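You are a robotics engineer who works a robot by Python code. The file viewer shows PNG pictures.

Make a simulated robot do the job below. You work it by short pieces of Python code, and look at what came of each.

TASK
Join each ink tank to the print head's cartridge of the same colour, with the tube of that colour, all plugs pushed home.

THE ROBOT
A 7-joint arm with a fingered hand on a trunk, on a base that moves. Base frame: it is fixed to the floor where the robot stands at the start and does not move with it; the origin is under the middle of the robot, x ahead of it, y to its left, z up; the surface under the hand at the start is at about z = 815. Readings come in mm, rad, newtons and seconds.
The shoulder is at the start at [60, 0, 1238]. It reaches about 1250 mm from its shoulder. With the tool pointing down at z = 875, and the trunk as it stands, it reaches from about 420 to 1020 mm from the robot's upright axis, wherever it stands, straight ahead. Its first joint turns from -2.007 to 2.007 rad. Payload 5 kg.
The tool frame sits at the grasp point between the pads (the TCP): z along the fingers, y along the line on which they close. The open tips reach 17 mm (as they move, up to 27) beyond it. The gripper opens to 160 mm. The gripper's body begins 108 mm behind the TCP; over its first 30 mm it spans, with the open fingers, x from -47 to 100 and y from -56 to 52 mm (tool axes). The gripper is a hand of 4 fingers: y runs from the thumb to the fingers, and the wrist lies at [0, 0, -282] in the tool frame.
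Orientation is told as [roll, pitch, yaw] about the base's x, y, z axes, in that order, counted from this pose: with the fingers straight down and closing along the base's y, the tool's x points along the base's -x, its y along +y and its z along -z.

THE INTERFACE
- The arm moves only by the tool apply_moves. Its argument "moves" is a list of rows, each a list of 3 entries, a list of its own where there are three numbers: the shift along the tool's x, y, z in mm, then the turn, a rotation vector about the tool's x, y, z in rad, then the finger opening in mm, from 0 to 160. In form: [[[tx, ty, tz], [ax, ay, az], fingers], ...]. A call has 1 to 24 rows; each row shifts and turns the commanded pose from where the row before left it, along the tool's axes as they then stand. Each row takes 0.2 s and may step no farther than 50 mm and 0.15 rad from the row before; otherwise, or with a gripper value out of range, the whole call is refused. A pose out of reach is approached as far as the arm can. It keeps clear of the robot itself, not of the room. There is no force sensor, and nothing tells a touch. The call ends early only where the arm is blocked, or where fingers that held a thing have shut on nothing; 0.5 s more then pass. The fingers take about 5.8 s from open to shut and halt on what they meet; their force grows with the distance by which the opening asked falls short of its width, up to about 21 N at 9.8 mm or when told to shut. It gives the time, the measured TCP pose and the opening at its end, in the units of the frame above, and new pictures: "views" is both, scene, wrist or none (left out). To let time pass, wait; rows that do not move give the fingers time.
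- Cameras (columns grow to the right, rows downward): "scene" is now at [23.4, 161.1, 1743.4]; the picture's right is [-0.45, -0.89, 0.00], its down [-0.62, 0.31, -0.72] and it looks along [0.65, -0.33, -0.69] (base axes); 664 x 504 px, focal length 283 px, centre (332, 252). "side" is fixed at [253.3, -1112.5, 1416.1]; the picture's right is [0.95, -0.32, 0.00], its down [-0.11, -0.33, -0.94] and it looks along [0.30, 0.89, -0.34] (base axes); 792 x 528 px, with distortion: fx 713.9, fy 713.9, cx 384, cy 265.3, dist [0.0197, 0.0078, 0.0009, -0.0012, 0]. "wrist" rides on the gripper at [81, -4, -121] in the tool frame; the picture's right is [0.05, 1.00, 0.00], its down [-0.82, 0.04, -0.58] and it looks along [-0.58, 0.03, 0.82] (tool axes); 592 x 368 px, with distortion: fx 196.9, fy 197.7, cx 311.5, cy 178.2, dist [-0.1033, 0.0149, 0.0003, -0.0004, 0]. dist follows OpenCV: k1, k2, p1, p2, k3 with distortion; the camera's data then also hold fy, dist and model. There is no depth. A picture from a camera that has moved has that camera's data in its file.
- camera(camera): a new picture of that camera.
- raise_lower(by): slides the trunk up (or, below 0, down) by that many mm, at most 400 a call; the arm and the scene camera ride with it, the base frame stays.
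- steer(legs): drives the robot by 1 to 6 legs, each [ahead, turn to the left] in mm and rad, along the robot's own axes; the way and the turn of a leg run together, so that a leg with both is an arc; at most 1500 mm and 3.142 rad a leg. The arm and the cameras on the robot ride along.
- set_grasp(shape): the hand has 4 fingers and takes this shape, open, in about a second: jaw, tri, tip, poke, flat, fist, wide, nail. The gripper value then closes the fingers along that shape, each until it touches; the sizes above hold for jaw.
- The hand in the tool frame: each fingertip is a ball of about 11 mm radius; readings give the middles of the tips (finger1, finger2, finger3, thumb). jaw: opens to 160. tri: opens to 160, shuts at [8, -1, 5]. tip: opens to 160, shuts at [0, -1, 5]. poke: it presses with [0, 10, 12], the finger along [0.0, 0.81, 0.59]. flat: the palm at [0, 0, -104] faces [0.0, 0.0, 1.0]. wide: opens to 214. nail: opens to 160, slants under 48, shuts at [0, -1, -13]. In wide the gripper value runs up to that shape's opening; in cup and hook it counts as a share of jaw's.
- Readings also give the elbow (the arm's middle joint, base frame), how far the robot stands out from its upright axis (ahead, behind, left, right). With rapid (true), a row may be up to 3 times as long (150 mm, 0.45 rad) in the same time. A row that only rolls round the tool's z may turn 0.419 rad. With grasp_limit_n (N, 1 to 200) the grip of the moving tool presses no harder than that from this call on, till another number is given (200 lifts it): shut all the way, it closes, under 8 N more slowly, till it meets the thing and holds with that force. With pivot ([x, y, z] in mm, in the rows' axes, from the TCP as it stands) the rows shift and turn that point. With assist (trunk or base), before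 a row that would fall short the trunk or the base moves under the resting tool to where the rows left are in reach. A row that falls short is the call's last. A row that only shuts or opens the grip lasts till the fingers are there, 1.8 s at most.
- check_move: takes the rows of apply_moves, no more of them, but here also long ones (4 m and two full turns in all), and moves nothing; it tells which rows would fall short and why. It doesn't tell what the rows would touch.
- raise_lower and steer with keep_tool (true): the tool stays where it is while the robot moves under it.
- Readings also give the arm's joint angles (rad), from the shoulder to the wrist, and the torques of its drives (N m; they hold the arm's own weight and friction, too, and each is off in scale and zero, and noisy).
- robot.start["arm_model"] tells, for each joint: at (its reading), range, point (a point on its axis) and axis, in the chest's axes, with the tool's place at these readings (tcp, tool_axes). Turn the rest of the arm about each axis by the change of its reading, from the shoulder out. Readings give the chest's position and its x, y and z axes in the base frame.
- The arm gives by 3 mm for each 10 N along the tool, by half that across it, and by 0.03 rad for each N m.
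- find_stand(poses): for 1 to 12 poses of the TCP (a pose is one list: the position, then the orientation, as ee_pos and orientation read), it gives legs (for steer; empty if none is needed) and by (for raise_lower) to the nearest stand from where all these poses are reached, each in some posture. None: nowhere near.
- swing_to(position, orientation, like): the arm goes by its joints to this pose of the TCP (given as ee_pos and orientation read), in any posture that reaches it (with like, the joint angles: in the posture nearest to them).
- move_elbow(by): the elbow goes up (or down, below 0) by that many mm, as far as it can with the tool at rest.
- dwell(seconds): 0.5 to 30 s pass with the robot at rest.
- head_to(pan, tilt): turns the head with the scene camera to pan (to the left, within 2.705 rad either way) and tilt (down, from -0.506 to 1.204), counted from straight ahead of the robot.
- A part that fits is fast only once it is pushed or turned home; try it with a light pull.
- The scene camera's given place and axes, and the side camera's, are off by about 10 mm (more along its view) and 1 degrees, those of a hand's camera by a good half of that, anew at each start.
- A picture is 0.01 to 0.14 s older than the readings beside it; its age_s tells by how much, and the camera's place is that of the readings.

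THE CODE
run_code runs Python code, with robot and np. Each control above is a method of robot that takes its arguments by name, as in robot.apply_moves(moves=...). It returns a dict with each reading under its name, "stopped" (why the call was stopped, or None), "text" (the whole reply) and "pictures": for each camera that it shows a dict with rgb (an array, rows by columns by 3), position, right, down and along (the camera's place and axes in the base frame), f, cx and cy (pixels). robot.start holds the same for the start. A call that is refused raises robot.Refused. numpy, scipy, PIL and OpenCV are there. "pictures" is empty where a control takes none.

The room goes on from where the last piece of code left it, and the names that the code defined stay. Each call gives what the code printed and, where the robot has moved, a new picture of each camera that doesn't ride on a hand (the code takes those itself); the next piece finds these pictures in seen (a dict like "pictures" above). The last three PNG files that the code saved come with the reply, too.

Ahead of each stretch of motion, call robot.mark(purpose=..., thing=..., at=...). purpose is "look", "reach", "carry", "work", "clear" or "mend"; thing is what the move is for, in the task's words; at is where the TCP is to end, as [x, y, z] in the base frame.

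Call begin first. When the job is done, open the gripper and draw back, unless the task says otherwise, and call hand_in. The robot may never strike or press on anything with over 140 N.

Request:
begin()

```text
The code runs in /workdir/runs/start0.
time_s: 0.0
ee_pos: [697.1, -127.0, 1156.3]
orientation: [0.002, 0.001, 0.002]
gripper_width: 159.8
shape: jaw
fingertips: [[29.9, 89.8, 7.4], [0.5, 90.1, 7.7], [-29.7, 89.7, 7.1], [0.2, -91.8, 4.4]]
joint angles: [0.485, 0.459, 0.374, 1.763, -0.197, 0.958, -1.604]
joint torques: [3.49, -31.6, 2.72, -18.31, -0.02, 0.14, 0.23]
elbow: [295.1, -103.5, 1666.7]
trunk travel left (down, up): [-593.0, 397.0]
robot x, y, heading: [1.3, 0.4, 0.0]
stands out: [749.0, 310.0, 350.0, 350.0]
chest position: [0.4, -1.0, 1238.2]
chest axes: [[1.0, 0.0, -0.0001], [0.0, 1.0, 0.0], [0.0001, 0.0, 1.0]]
head pan, tilt: [-0.468, 0.763]
at 0 s; pictures: scene, side
```

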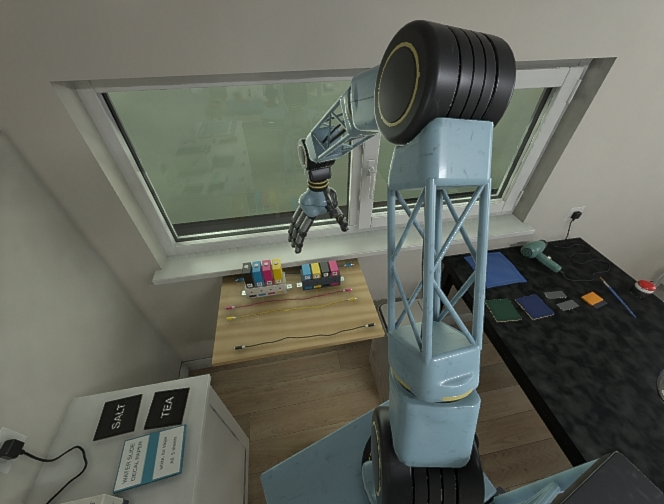

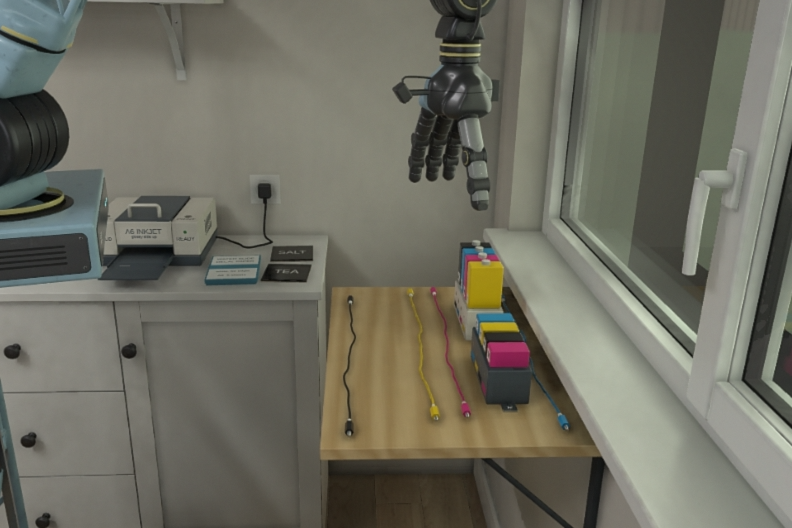

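```python
import cv2
from PIL import Image
print(robot.start.keys())
print(robot.start['arm_model'])
P={}
for c in ['scene','side','wrist']:
    r=robot.camera(camera=c)
    P[c]=r['pictures'][c]
    print(c,{k:v for k,v in P[c].items() if k!='rgb'})
def crop(p,box,s,name):
    im=Image.fromarray(p['rgb']).crop(box)
    im=im.resize((int(im.width*s),int(im.height*s)),Image.BICUBIC); im.save(name)
crop(P['scene'],(200,240,400,380),6,'a.png')
crop(P['side'],(310,220,610,470),4,'b.png')
crop(P['wrist'],(0,0,592,368),2,'c.png')
```

```text
dict_keys(['stopped', 'text', 'time_s', 'ee_pos', 'orientation', 'gripper_width', 'shape', 'fingertips', 'joint angles', 'joint torques', 'elbow', 'trunk travel left (down, up)', 'robot x, y, heading', 'stands out', 'chest position', 'chest axes', 'head pan, tilt', 'pictures', 'arm_model'])
{'at': [0.48573, 0.4585, 0.3735, 1.76243, -0.19757, 0.95731, -1.60413], 'range': [[-1.95477, 1.95477], [-0.31416, 2.70526], [-2.56563, 2.56563], [0.03491, 2.56563], [-2.86234, 2.86234], [-2.00713, 2.00713], [-3.00197, 3.00197]], 'point': [[59.9, 0.0, -99.9], [59.9, 0.0, 0.1], [118.5, -30.9, 134.4], [294.5, -106.1, 429.9], [439.1, -119.3, 379.7], [695.3, -127.6, 199.5], [695.3, -127.6, 129.5]], 'axis': [[0.0001, 0.0, -1.0], [0.4669, 0.8843, 0.0], [0.3913, -0.2066, 0.8968], [0.1454, 0.9761, 0.1615], [0.8175, -0.0266, -0.5753], [0.0332, 0.9994, 0.001], [0.0005, 0.001, -1.0]], 'slides': [False, False, False, False, False, False, False], 'tcp': [695.4, -127.4, -82.2], 'tool_axes': [[-1.0, -0.0001, -0.0005], [-0.0001, 1.0, 0.001], [0.0005, 0.001, -1.0]]}
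scene {'position': array([  23.4,  161.1, 1743.4]), 'right': array([-0.4509, -0.8926,  0.    ]), 'down': array([-0.6167,  0.3115, -0.7229]), 'along': array([ 0.6453, -0.326 , -0.6909]), 'f': 283.0, 'cx': 332.0, 'cy': 252.0, 'age_s': 0.036}
side {'position': array([  253.3, -1112.5,  1416.1]), 'right': array([ 0.9463, -0.3234,  0.    ]), 'down': array([-0.1112, -0.3253, -0.939 ]), 'along': array([ 0.3037,  0.8886, -0.3438]), 'f': 713.9, 'cx': 384.0, 'cy': 265.3, 'fy': 713.9, 'dist': array([ 0.0197,  0.0078,  0.0009, -0.0012,  0.    ]), 'model': 'radial', 'age_s': 0.019}
wrist {'position': array([ 613.9, -132.2, 1275.3]), 'right': array([-0.0525,  0.9987,  0.002 ]), 'down': array([0.8154, 0.0416, 0.5775]), 'along': array([ 0.5766,  0.032 , -0.8165]), 'f': 196.9, 'cx': 311.5, 'cy': 178.2, 'fy': 197.7, 'dist': array([-0.1033,  0.0149,  0.0003, -0.0004,  0.    ]), 'model': 'radial', 'age_s': 0.02}
at 0 s; pictures: a.png, b.png, c.png
```

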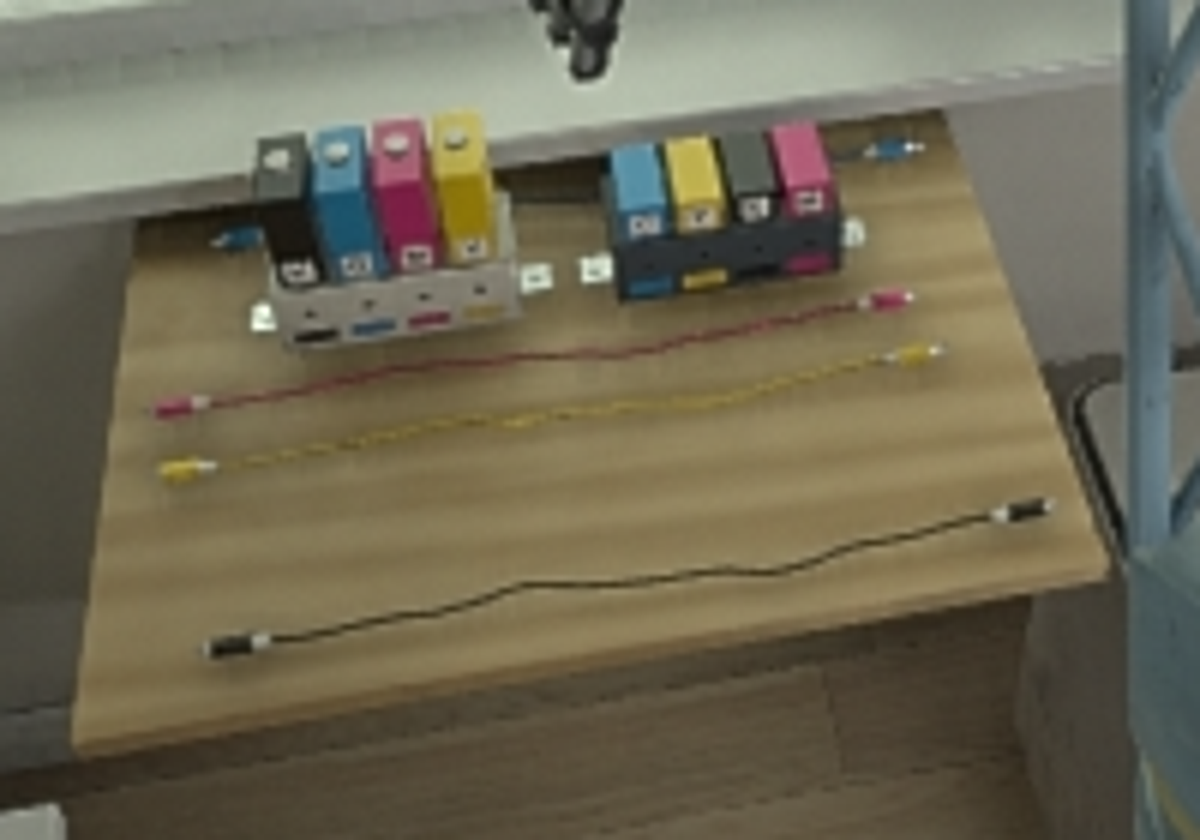

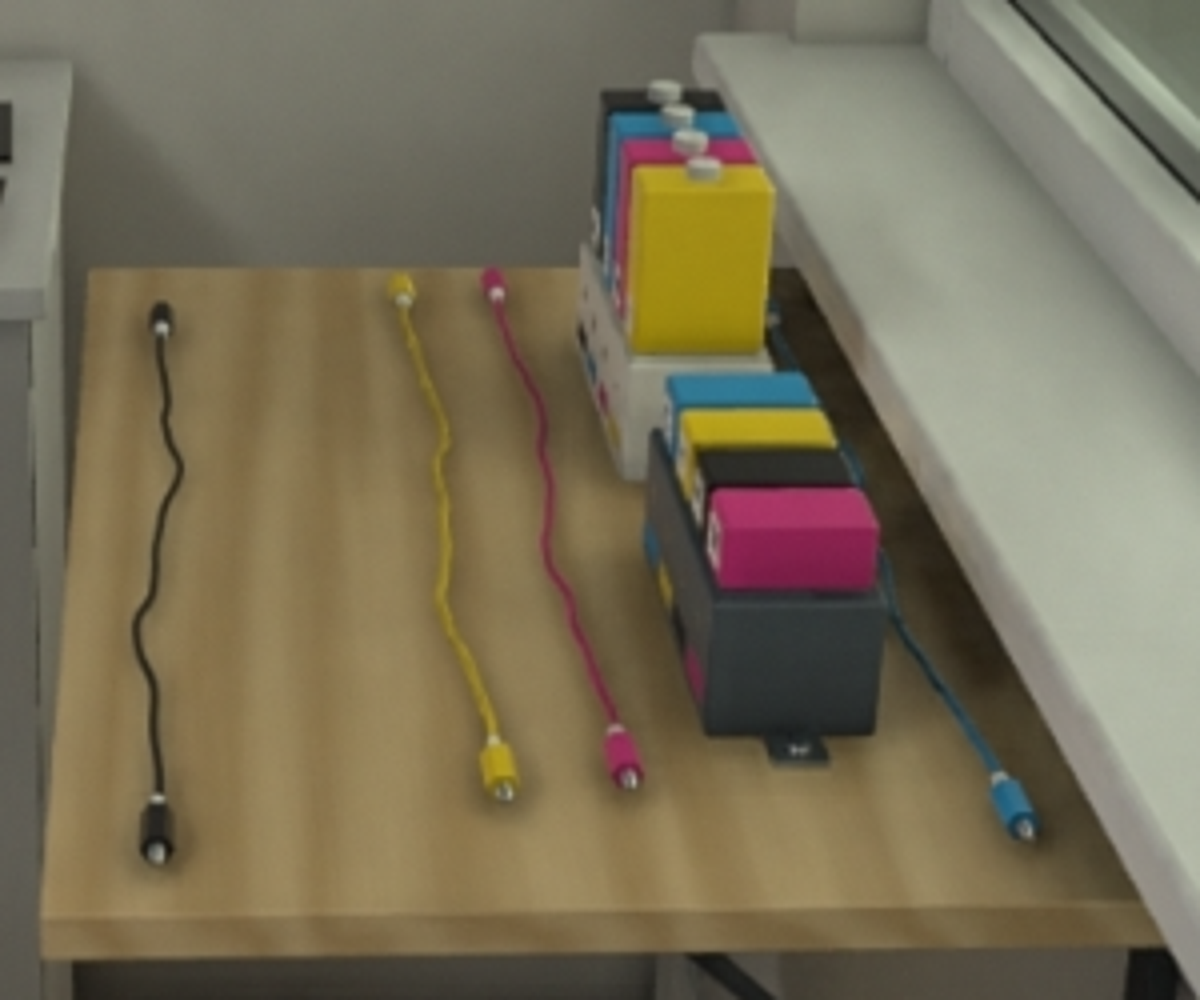

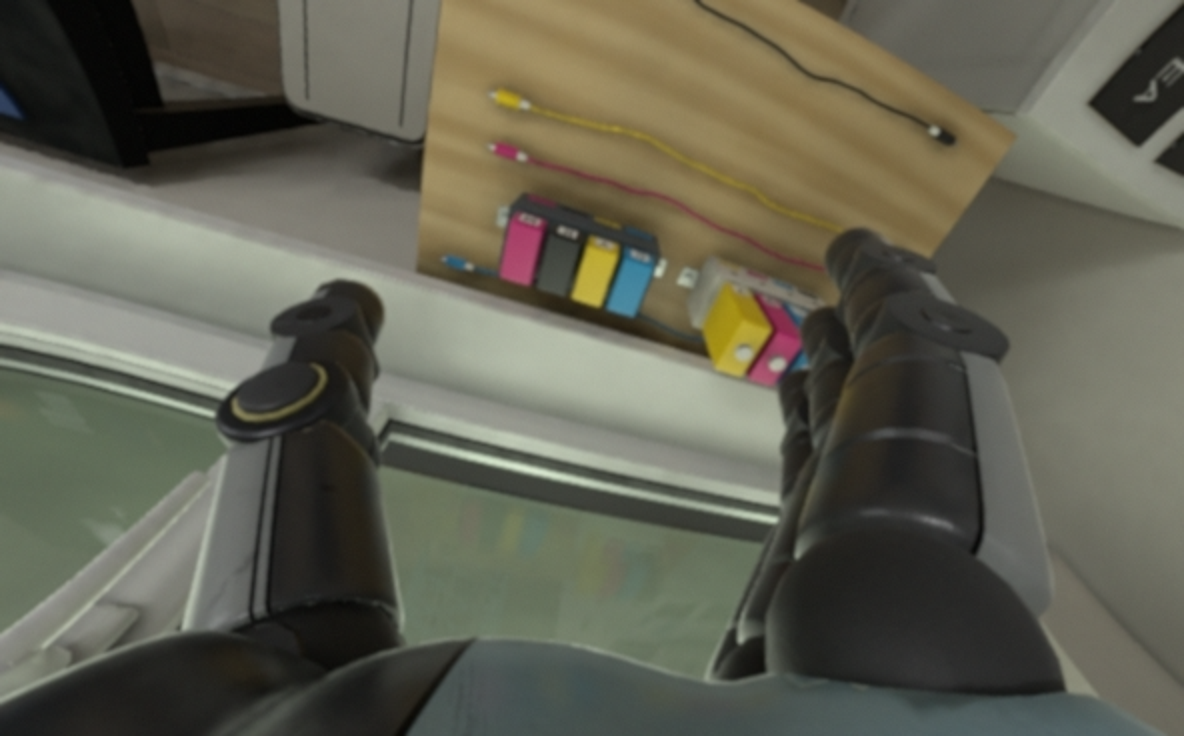

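```python
from scipy.spatial.transform import Rotation as Rot
from scipy.optimize import least_squares
np.set_printoptions(precision=3,suppress=True,linewidth=150)
def Kd(p):
    K=np.array([[p['f'],0,p['cx']],[0,p.get('fy',p['f']),p['cy']],[0,0,1.]])
    d=np.array(p.get('dist',np.zeros(5)),float)
    return K,d
def Rc(p):
    M=np.array([p['right'],p['down'],p['along']],float).T
    U,_,Vt=np.linalg.svd(M); return U@Vt
def ray(p,uv):
    K,d=Kd(p)
    x=cv2.undistortPointsIter(np.array([[uv]],float),K,d,None,None,(3,100,1e-9))[0,0]
    v=Rc(p)@np.array([x[0],x[1],1]); return np.array(p['position'],float),v/np.linalg.norm(v)
def proj(p,X):
    K,d=Kd(p); X=np.atleast_2d(X).astype(float)
    Xc=(X-np.array(p['position']))@Rc(p)
    return cv2.projectPoints(Xc,np.zeros(3),np.zeros(3),K,d)[0][:,0].squeeze()
def onz(p,uv,z):
    o,v=ray(p,uv); return o+v*(z-o[2])/v[2]
def tri(obs):
    A=np.zeros((3,3));b=np.zeros(3)
    for p,uv in obs:
        o,v=ray(p,uv);M=np.eye(3)-np.outer(v,v);A+=M;b+=M@o
    X=np.linalg.solve(A,b)
    return X,[proj(p,X)-np.array(uv) for p,uv in obs]
sc=lambda x,y:(200+x/6-.5,240+y/6-.5)
sd=lambda x,y:(310+x/4-.5,220+y/4-.5)
wr=lambda x,y:(x/2-.5,y/2-.5)
pts={'kR':(sc(1026,510),sd(157,828),None),'kL':(sc(230,645),sd(161,316),wr(945,137)),
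'yR':(sc(912,355),sd(499,768),wr(509,99)),'yL':(sc(179,470),sd(401,286),None),
'mR':(sc(887,300),sd(623,757),wr(506,151)),'mL':(sc(173,406),sd(493,281),None),
'cR':(sc(892,150),sd(1013,805),wr(456,262)),
'tNR':(sc(1106,566),sd(42,918),None),'tNL':(sc(73,745),sd(90,269),wr(1015,135)),
'capY':(sc(456,138),sd(703,164),wr(744,353)),'capM':(sc(396,144),sd(689,136),wr(778,364)),'capK':(sc(276,158),sd(665,88),None),
'scrR':(sc(853,233),sd(798,748),wr(503,217))}
for k,(a,b,c) in pts.items():
    obs=[(P['scene'],a),(P['side'],b)]+([(P['wrist'],c)] if c else [])
    X,e=tri(obs); print(k,X,np.array(e).ravel())
crop(P['scene'],(235,250,355,305),12,'a.png')
crop(P['side'],(420,380,590,445),8,'b.png')
crop(P['wrist'],(210,30,430,200),6,'c.png')
```

```text
kR [ 487.831 -228.623  819.327] [-1.72  -3.36  -7.846  5.046]
kL [623.274 232.656 818.014] [-0.163 -4.341 -5.835  5.922  2.911  1.154]
yR [ 624.623 -235.675  819.858] [ 0.843 -4.22  -6.105  5.9    5.284  0.026]
yL [760.936 237.035 817.547] [-1.195 -4.048 -5.64   4.797]
mR [ 673.784 -243.471  819.571] [ 0.804 -4.022 -5.711  5.818  4.77  -0.223]
mL [812.901 229.838 816.469] [-1.09  -3.799 -5.332  4.755]
cR [ 800.541 -318.858  818.418] [ 0.848 -3.786 -5.344  5.525  4.115 -0.866]
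tNR [ 436.958 -255.     809.271] [-1.894 -3.336 -8.242  4.912]
tNL [608.846 327.822 809.896] [-0.302 -4.778 -5.884  5.919  2.97   1.007]
capY [825.344   4.743 957.425] [-0.035 -4.147 -4.223  6.781  3.09  -0.556]
capM [836.779  42.316 957.818] [-0.195 -4.    -4.042  6.454  2.645 -0.492]
capK [858.379 118.348 957.883] [-0.906 -3.594 -4.949  5.199]
scrR [ 744.301 -254.364  815.244] [ 0.764 -4.228 -5.443  6.19   4.556 -0.931]
at 0 s; pictures: a.png, b.png, c.png
```

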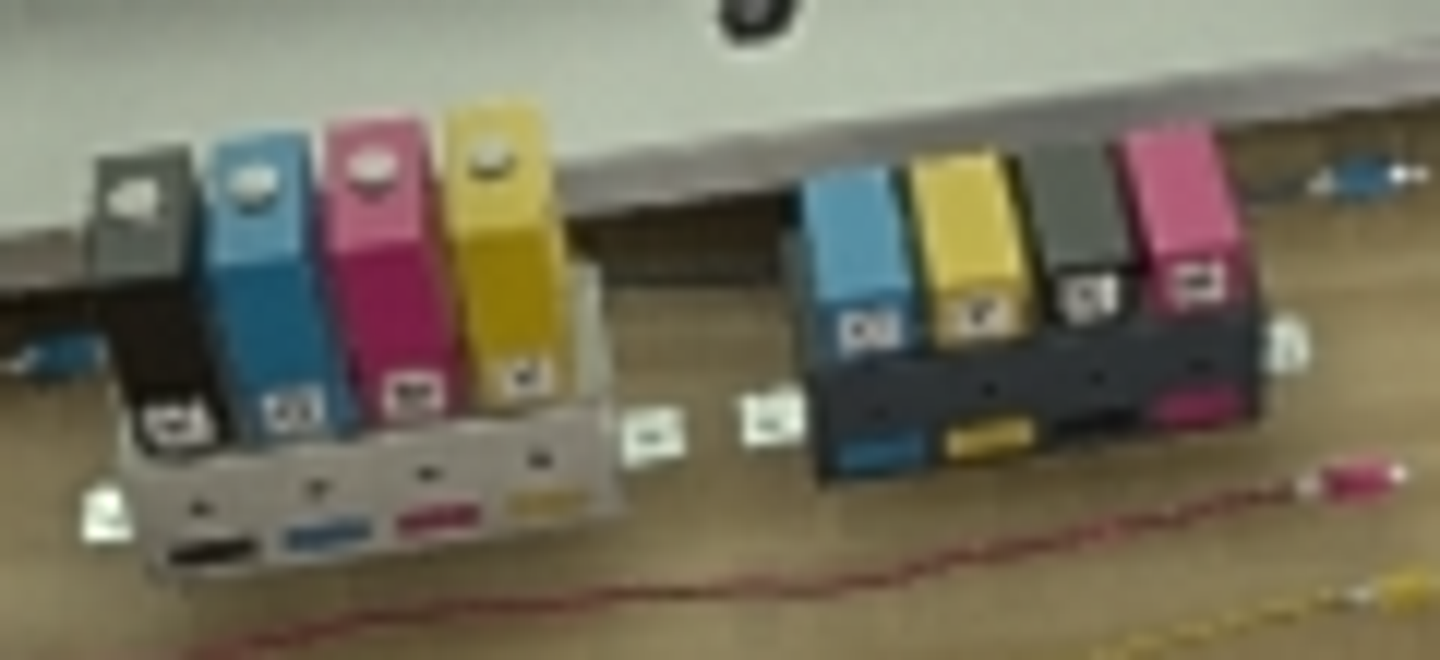

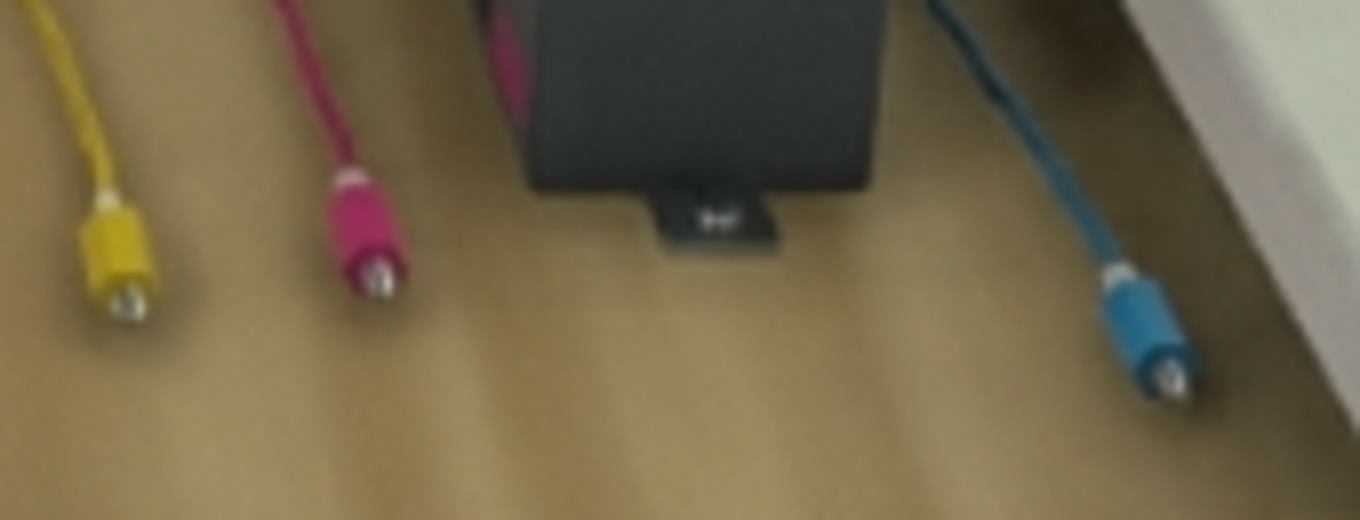

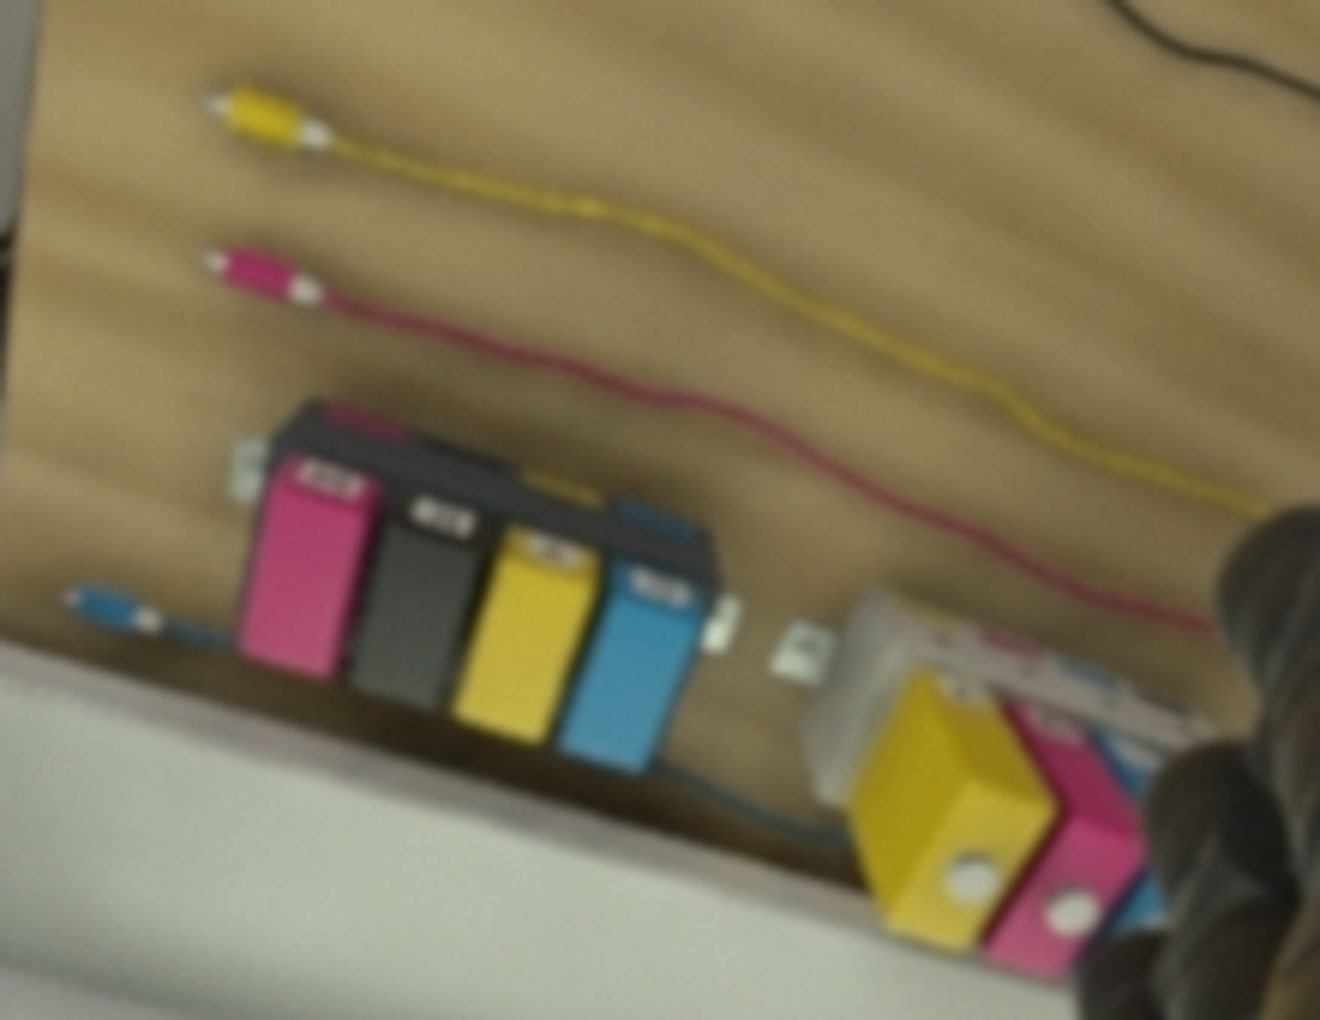

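```python
crop(P['scene'],(275,185,365,265),12,'a.png')
crop(P['side'],(385,60,515,220),7,'b.png')
crop(P['side'],(440,220,560,420),6,'c.png')
def Rtool(o): return Rot.from_euler('xyz',o).as_matrix()@np.diag([-1.,1,-1])
s=robot.start
R0=Rtool(s['orientation']);p0=np.array(s['ee_pos'])
tips=np.array(s['fingertips'])@R0.T+p0
print(tips)
print((proj(P['scene'],tips)+.5-[275,185])*12)
print((proj(P['side'],tips)+.5-[385,60])*7)
print((proj(P['wrist'],tips)+.5)*2)
print(R0.T@(P['wrist']['position']-p0),R0.T@Rc(P['wrist']))
print(r['text'])
```

```text
[[ 667.013  -37.245 1149.11 ]
 [ 696.412  -36.886 1148.781]
 [ 726.614  -37.227 1149.35 ]
 [ 697.079 -218.791 1151.717]]
[[258.453 699.171]
 [216.819 635.115]
 [177.928 568.744]
 [813.992 437.718]]
[[182.79  822.501]
 [298.398 814.404]
 [416.567 803.102]
 [637.849 990.778]]
[[875.829 286.887]
 [847.74  352.948]
 [822.442 409.416]
 [387.638 338.825]]
[  83.329   -4.796 -118.927] [[ 0.05  -0.815 -0.577]
 [ 0.999  0.041  0.029]
 [-0.    -0.578  0.816]]
taken
at 0 s; pictures: a.png, b.png, c.png
```

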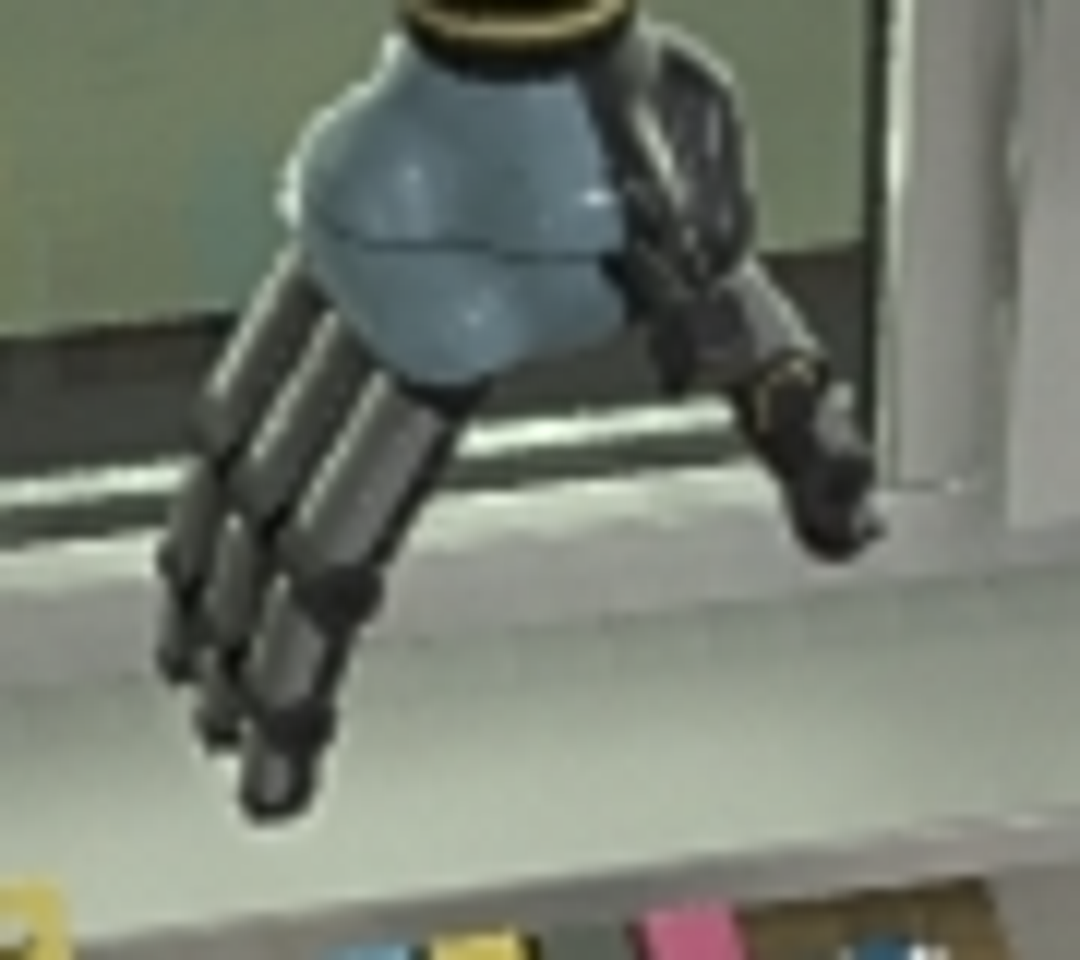

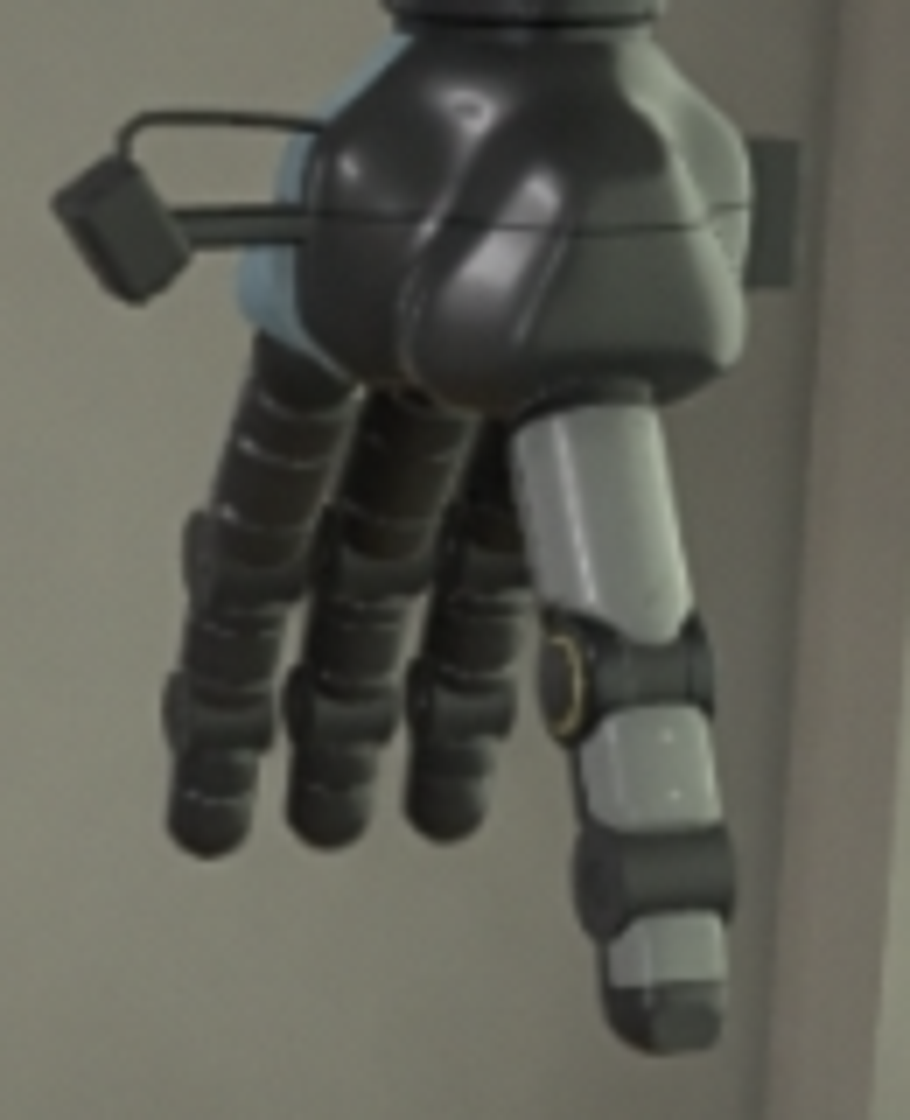

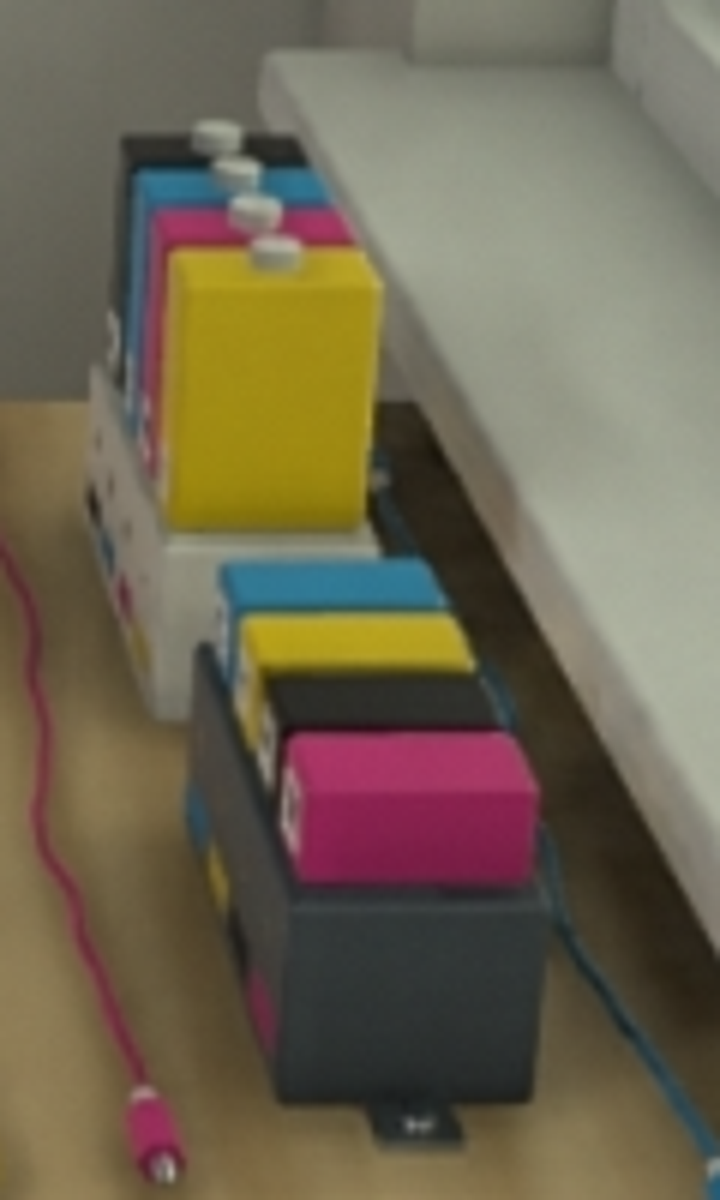

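```python
def corr(p,x):
    R=Rc(p); q=dict(p)
    q['position']=np.array(p['position'])+R@x[:3]
    R2=R@Rot.from_rotvec(x[3:6]).as_matrix()
    q['right'],q['down'],q['along']=R2.T
    return q
cz=lambda ox,oy,s:(lambda x,y:(ox+x/s-.5,oy+y/s-.5))
a=cz(275,185,12);b=cz(385,60,7)
tipobs={'scene':[a(276,786),a(223,720),a(184,652),a(831,524)],'side':[b(208,817),b(327,808),b(445,801),b(665,1003)],'wrist':[wr(857,257),wr(826,331),wr(799,390),wr(349,314)]}
names=list(pts)
cams=['scene','side','wrist']
def res(x):
    C={c:corr(P[c],x[6*i:6*i+6]) for i,c in enumerate(cams)}
    X=x[18:].reshape(-1,3); r=[]
    for k,Xk in zip(names,X):
        for c,uv in zip(cams,pts[k]):
            if uv: r+=list((proj(C[c],Xk)-uv)/.4)
    for c in cams: r+=list(((proj(C[c],tips)-np.array(tipobs[c]))/(2 if c=='wrist' else .7)).ravel())
    for i,c in enumerate(cams):
        k=.6 if c=='wrist' else 1
        r+=list(x[6*i:6*i+3]/(8*k))+list(x[6*i+3:6*i+6]/(.013*k))
    zs=X[:7,2]; r+=list((zs-zs.mean())/.7); r.append((X[7,2]-X[8,2])/1)
    return np.array(r)
x0=np.r_[np.zeros(18),np.array([tri([(P[c],uv) for c,uv in zip(cams,pts[k]) if uv])[0] for k in names]).ravel()]
so=least_squares(res,x0,x_scale='jac'); print(so.cost); print(so.x[:18].reshape(3,6))
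CC={c:so.x[6*i:6*i+6] for i,c in enumerate(cams)}
C={c:corr(P[c],CC[c]) for c in cams}
XX=dict(zip(names,so.x[18:].reshape(-1,3)))
d=XX['tNL']-XX['tNR'];th=-np.arctan2(d[0],d[1]);print(th)
RT=Rot.from_euler('z',th).as_matrix()
for k in names: print(k,XX[k],RT.T@XX[k])
zt=XX['tNL'][2]
c6=cz(440,220,6)
for n,uv in dict(hFR=c6(277,1103),hBR=c6(532,1101),tFR=c6(158,718)).items(): print(n,RT.T@onz(C['side'],uv,zt))
print('cL',RT.T@onz(C['scene'],sc(240,238),zt+6))
print('tFarR',RT.T@onz(C['scene'],sc(945,112),zt))
X,e=tri([(C['side'],c6(268,52)),(C['scene'],(152,277))]);print('sill',RT.T@X,e)
# sill line from two planes
def plane(p,u1,u2):
    o,v1=ray(p,u1);_,v2=ray(p,u2);n=np.cross(v1,v2);return n/np.linalg.norm(n),o
n,o=plane(C['side'],sd(700,38),sd(1200,850))
for uv in [sc(0,205),sc(600,132),sc(1100,60)]:
    oo,v=ray(C['scene'],uv);print(RT.T@(oo+v*((o-oo)@n)/(v@n)))
w6=cz(210,30,6)
for uv in [w6(0,680),w6(880,955)]:
    oo,v=ray(C['wrist'],uv);print(RT.T@(oo+v*((o-oo)@n)/(v@n)))
```

```text
13.637247325126342
[[-1.449 -7.685  3.931  0.017 -0.003  0.001]
 [-1.661 -6.089  0.468 -0.007 -0.002 -0.016]
 [11.141  8.325  5.68  -0.003  0.002 -0.002]]
-0.2812133558127223
kR [ 498.356 -234.527  826.952] [543.867 -87.01  826.952]
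kL [631.513 229.817 826.573] [542.927 396.048 826.573]
yR [ 635.638 -232.733  826.526] [675.258 -47.188 826.526]
yL [767.452 231.075 826.752] [673.178 434.983 826.752]
mR [ 684.639 -239.89   826.66 ] [724.321 -40.464 826.66 ]
mL [818.665 224.009 826.726] [724.34  442.407 826.726]
cR [ 811.762 -314.22   826.729] [867.079 -76.596 826.729]
tNR [ 447.873 -262.219  816.962] [ 503.052 -127.624  816.962]
tNL [617.289 324.263 817.148] [503.052 482.837 817.148]
capY [828.692   6.077 970.415] [794.454 235.818 970.415]
capM [839.408  42.845 970.779] [794.545 274.116 970.779]
capK [861.113 114.553 969.732] [795.497 349.031 969.732]
scrR [ 755.149 -250.346  823.972] [794.963 -30.942 823.972]
hFR [762.158  -9.847 817.148]
hBR [830.772  -9.834 817.148]
tFR [764.379 219.483 817.148]
cL [872.179 407.717 823.148]
tFarR [ 910.369 -129.789  817.148]
sill [891.115 746.167 877.152] [array([ 1.655, -1.867]), array([0.42 , 1.491])]
[890.75  562.921 869.818]
[917.724 139.935 837.684]
[ 920.765 -257.438  841.495]
[ 644.316   49.759 1256.468]
[ 556.395   -5.561 1391.699]
at 0 s; pictures: none, as the robot has not moved
```

```python
crop(P['scene'],(130,220,290,320),8,'a.png')
crop(P['scene'],(300,200,420,290),10,'b.png')
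crop(P['side'],(460,200,792,528),3,'c.png')
```

```text
at 0 s; pictures: a.png, b.png, c.png
```

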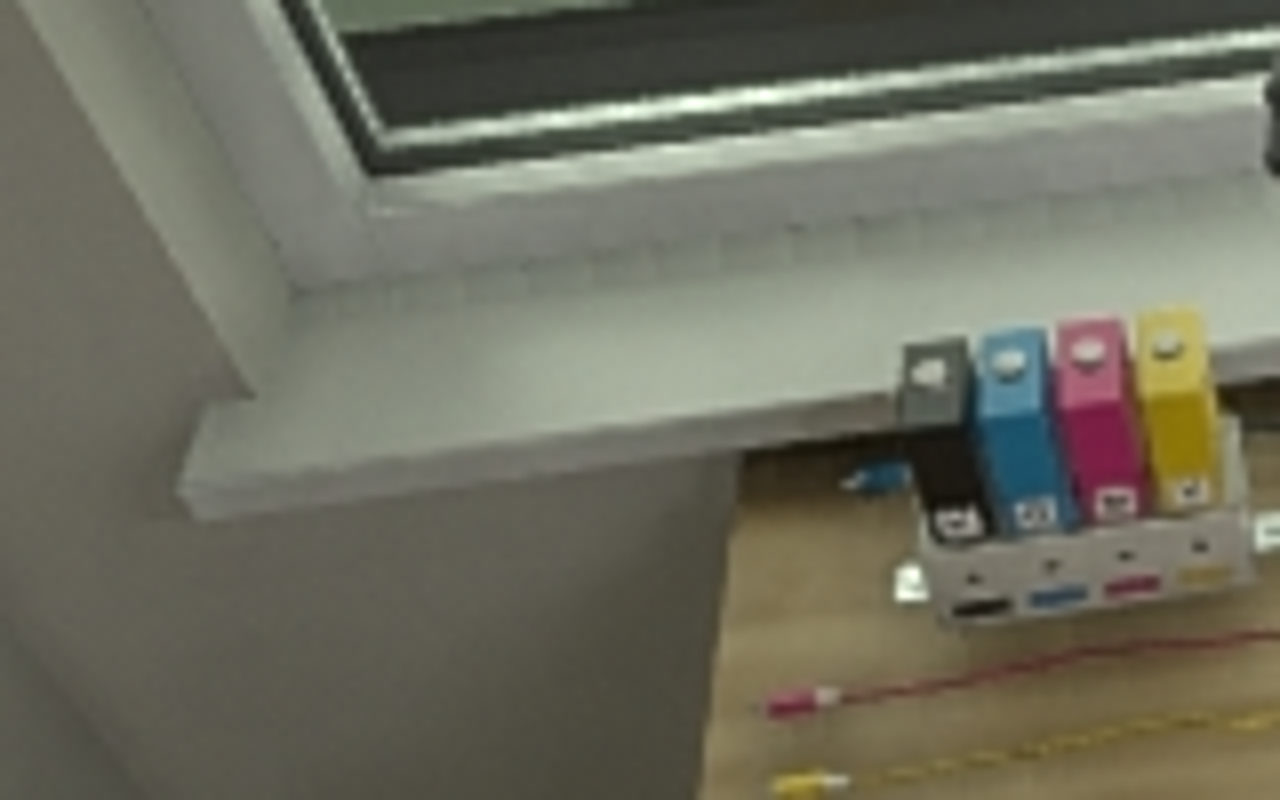

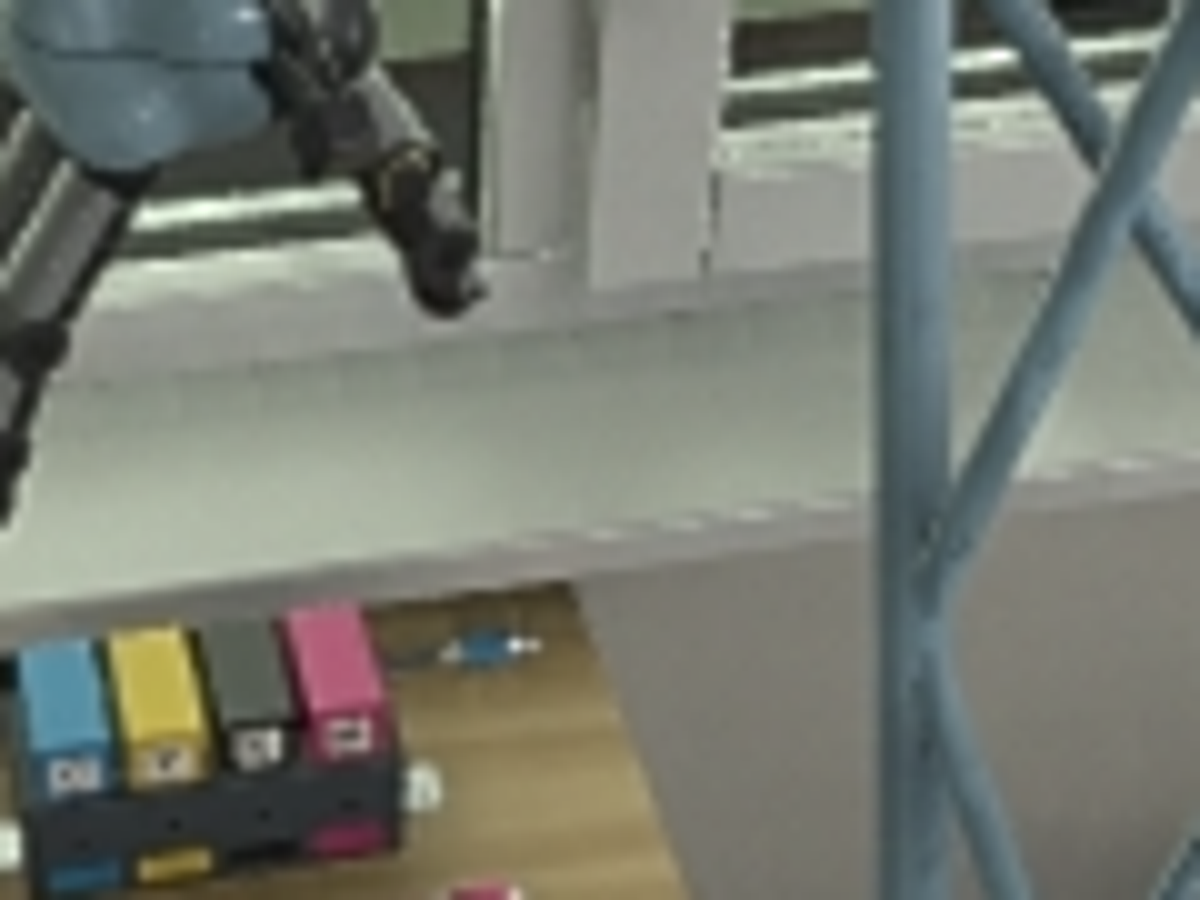

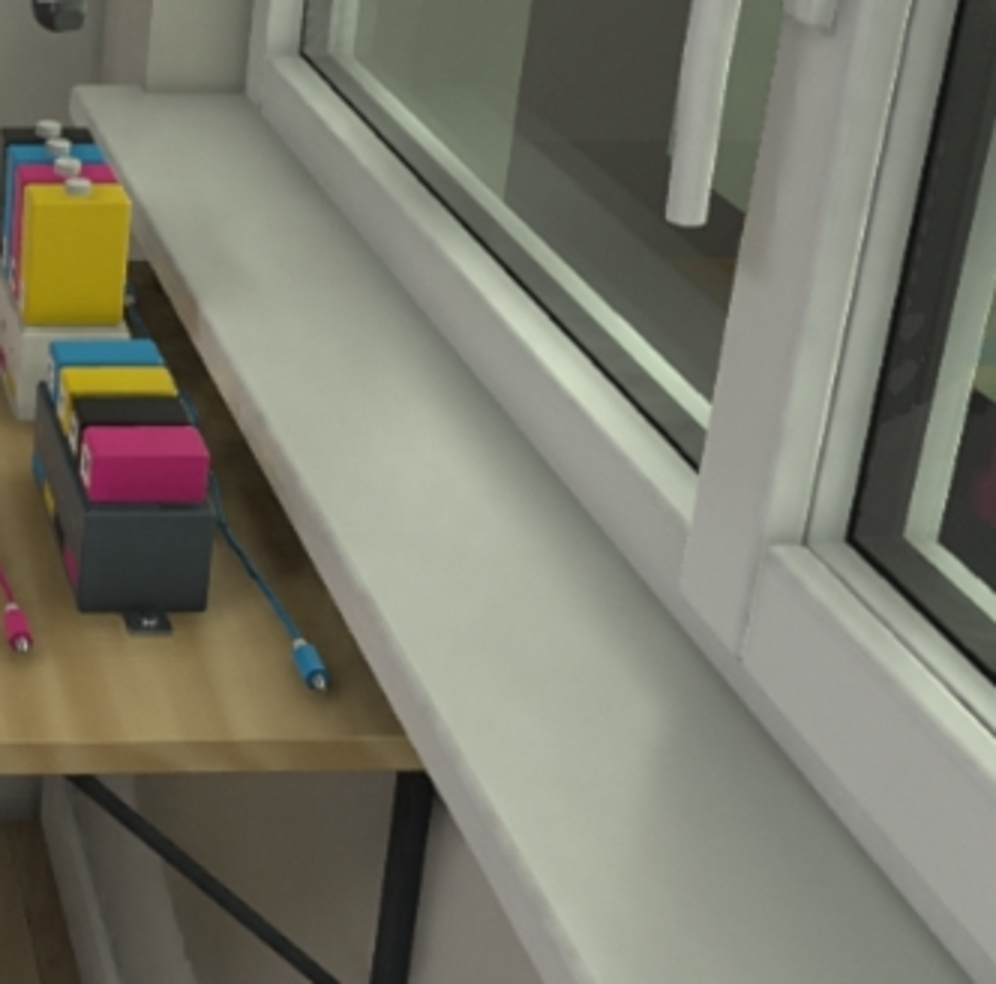

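```python
a8=cz(130,220,8);b10=cz(300,200,10);c3=cz(460,200,3)
n,o=plane(C['side'],c3(148,262),c3(540,980))
for uv in [a8(200,520),a8(740,450),b10(570,580),b10(1150,495)]:
    oo,v=ray(C['scene'],uv);print('bot',RT.T@(oo+v*((o-oo)@n)/(v@n)))
n,o=plane(C['side'],c3(76,90),c3(585,980))
for uv in [a8(182,482),a8(740,410),b10(570,538),b10(1150,458)]:
    oo,v=ray(C['scene'],uv);print('top',RT.T@(oo+v*((o-oo)@n)/(v@n)))
def onu(p,uv,u):
    o,v=ray(p,uv);o=RT.T@o;v=RT.T@v;return o+v*(u-o[0])/v[0]
a12=cz(235,250,12)
for uv in [(202,508),(319,489),(431,473),(540,458),(881,412),(989,389),(1096,376),(1200,364)]: print(onu(C['scene'],a12(*uv),762))
for uv in [c6(98,442),c6(111,490),c6(126,533),c6(172,285),c6(300,795),c6(285,900),c6(160,545)]: print(onu(C['side'],uv,762))
print(RT.T@tri([(C['side'],(689,273)),(C['scene'],(368,197))])[0])
```

```text
bot [879.952 745.409 852.042]
bot [883.406 476.318 847.064]
bot [ 883.639 -118.74   848.729]
bot [ 877.945 -395.258  859.429]
top [883.77  744.903 877.233]
top [885.33  469.341 874.863]
top [ 887.756 -118.483  871.277]
top [ 884.288 -394.255  877.105]
[762.    348.604 855.76 ]
[762.    309.773 856.922]
[762.    272.484 856.934]
[762.    235.919 856.655]
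[762.    119.441 855.286]
[762.     81.683 859.214]
[762.     44.212 858.048]
[762.      7.433 856.571]
[762.    356.709 854.39 ]
[762.    322.969 851.015]
[762.    287.139 851.115]
[762.    227.231 960.858]
[762.    -11.177 909.56 ]
[762.     -2.129 873.926]
[762.    221.009 876.394]
[ 971.52  -176.221 1106.193]
at 0 s; pictures: none, as the robot has not moved
```

```python
robot.mark(purpose='reach',thing='magenta tube, plug for the print head',at=[685,-240,826])
r=robot.set_grasp(shape='nail');print(r['text'])
LOG=[dict(r=robot.start,pics=P,tag='start')]
def snap(r,tag,cs=('scene','side','wrist')):
    pics={c:robot.camera(camera=c)['pictures'][c] for c in cs}
    LOG.append(dict(r=r,pics=pics,tag=tag));print('snap',len(LOG)-1,tag);return pics
Q=snap(r,'nail')
crop(Q['scene'],(265,175,375,275),10,'a.png')
crop(Q['side'],(365,60,525,230),6,'b.png')
crop(Q['wrist'],(0,0,592,368),2,'c.png')
print(Q['wrist']['position'],Q['wrist']['along'])
```

```text
time_s: 0.9
ee_pos: [697.1, -126.9, 1156.3]
orientation: [0.002, 0.001, 0.002]
gripper_width: 159.8
shape: nail
fingertips: [[30.4, 117.8, -8.8], [0.5, 90.1, 7.7], [-30.3, 117.8, -9.0], [-0.4, -92.2, 4.0]]
joint angles: [0.485, 0.459, 0.374, 1.763, -0.197, 0.958, -1.604]
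joint torques: [3.42, -32.18, 3.76, -18.41, -0.07, 0.03, 0.21]
elbow: [295.1, -103.5, 1666.7]
trunk travel left (down, up): [-593.0, 397.0]
robot x, y, heading: [1.3, 0.4, 0.0]
stands out: [749.0, 310.0, 350.0, 350.0]
chest position: [0.4, -1.0, 1238.2]
chest axes: [[1.0, 0.0, -0.0001], [0.0, 1.0, 0.0], [0.0001, 0.0, 1.0]]
head pan, tilt: [-0.468, 0.763]
snap 1 nail
[ 613.9 -132.2 1275.3] [ 0.577  0.032 -0.817]
at 1 s; pictures: scene, side, a.png, b.png, c.png
```

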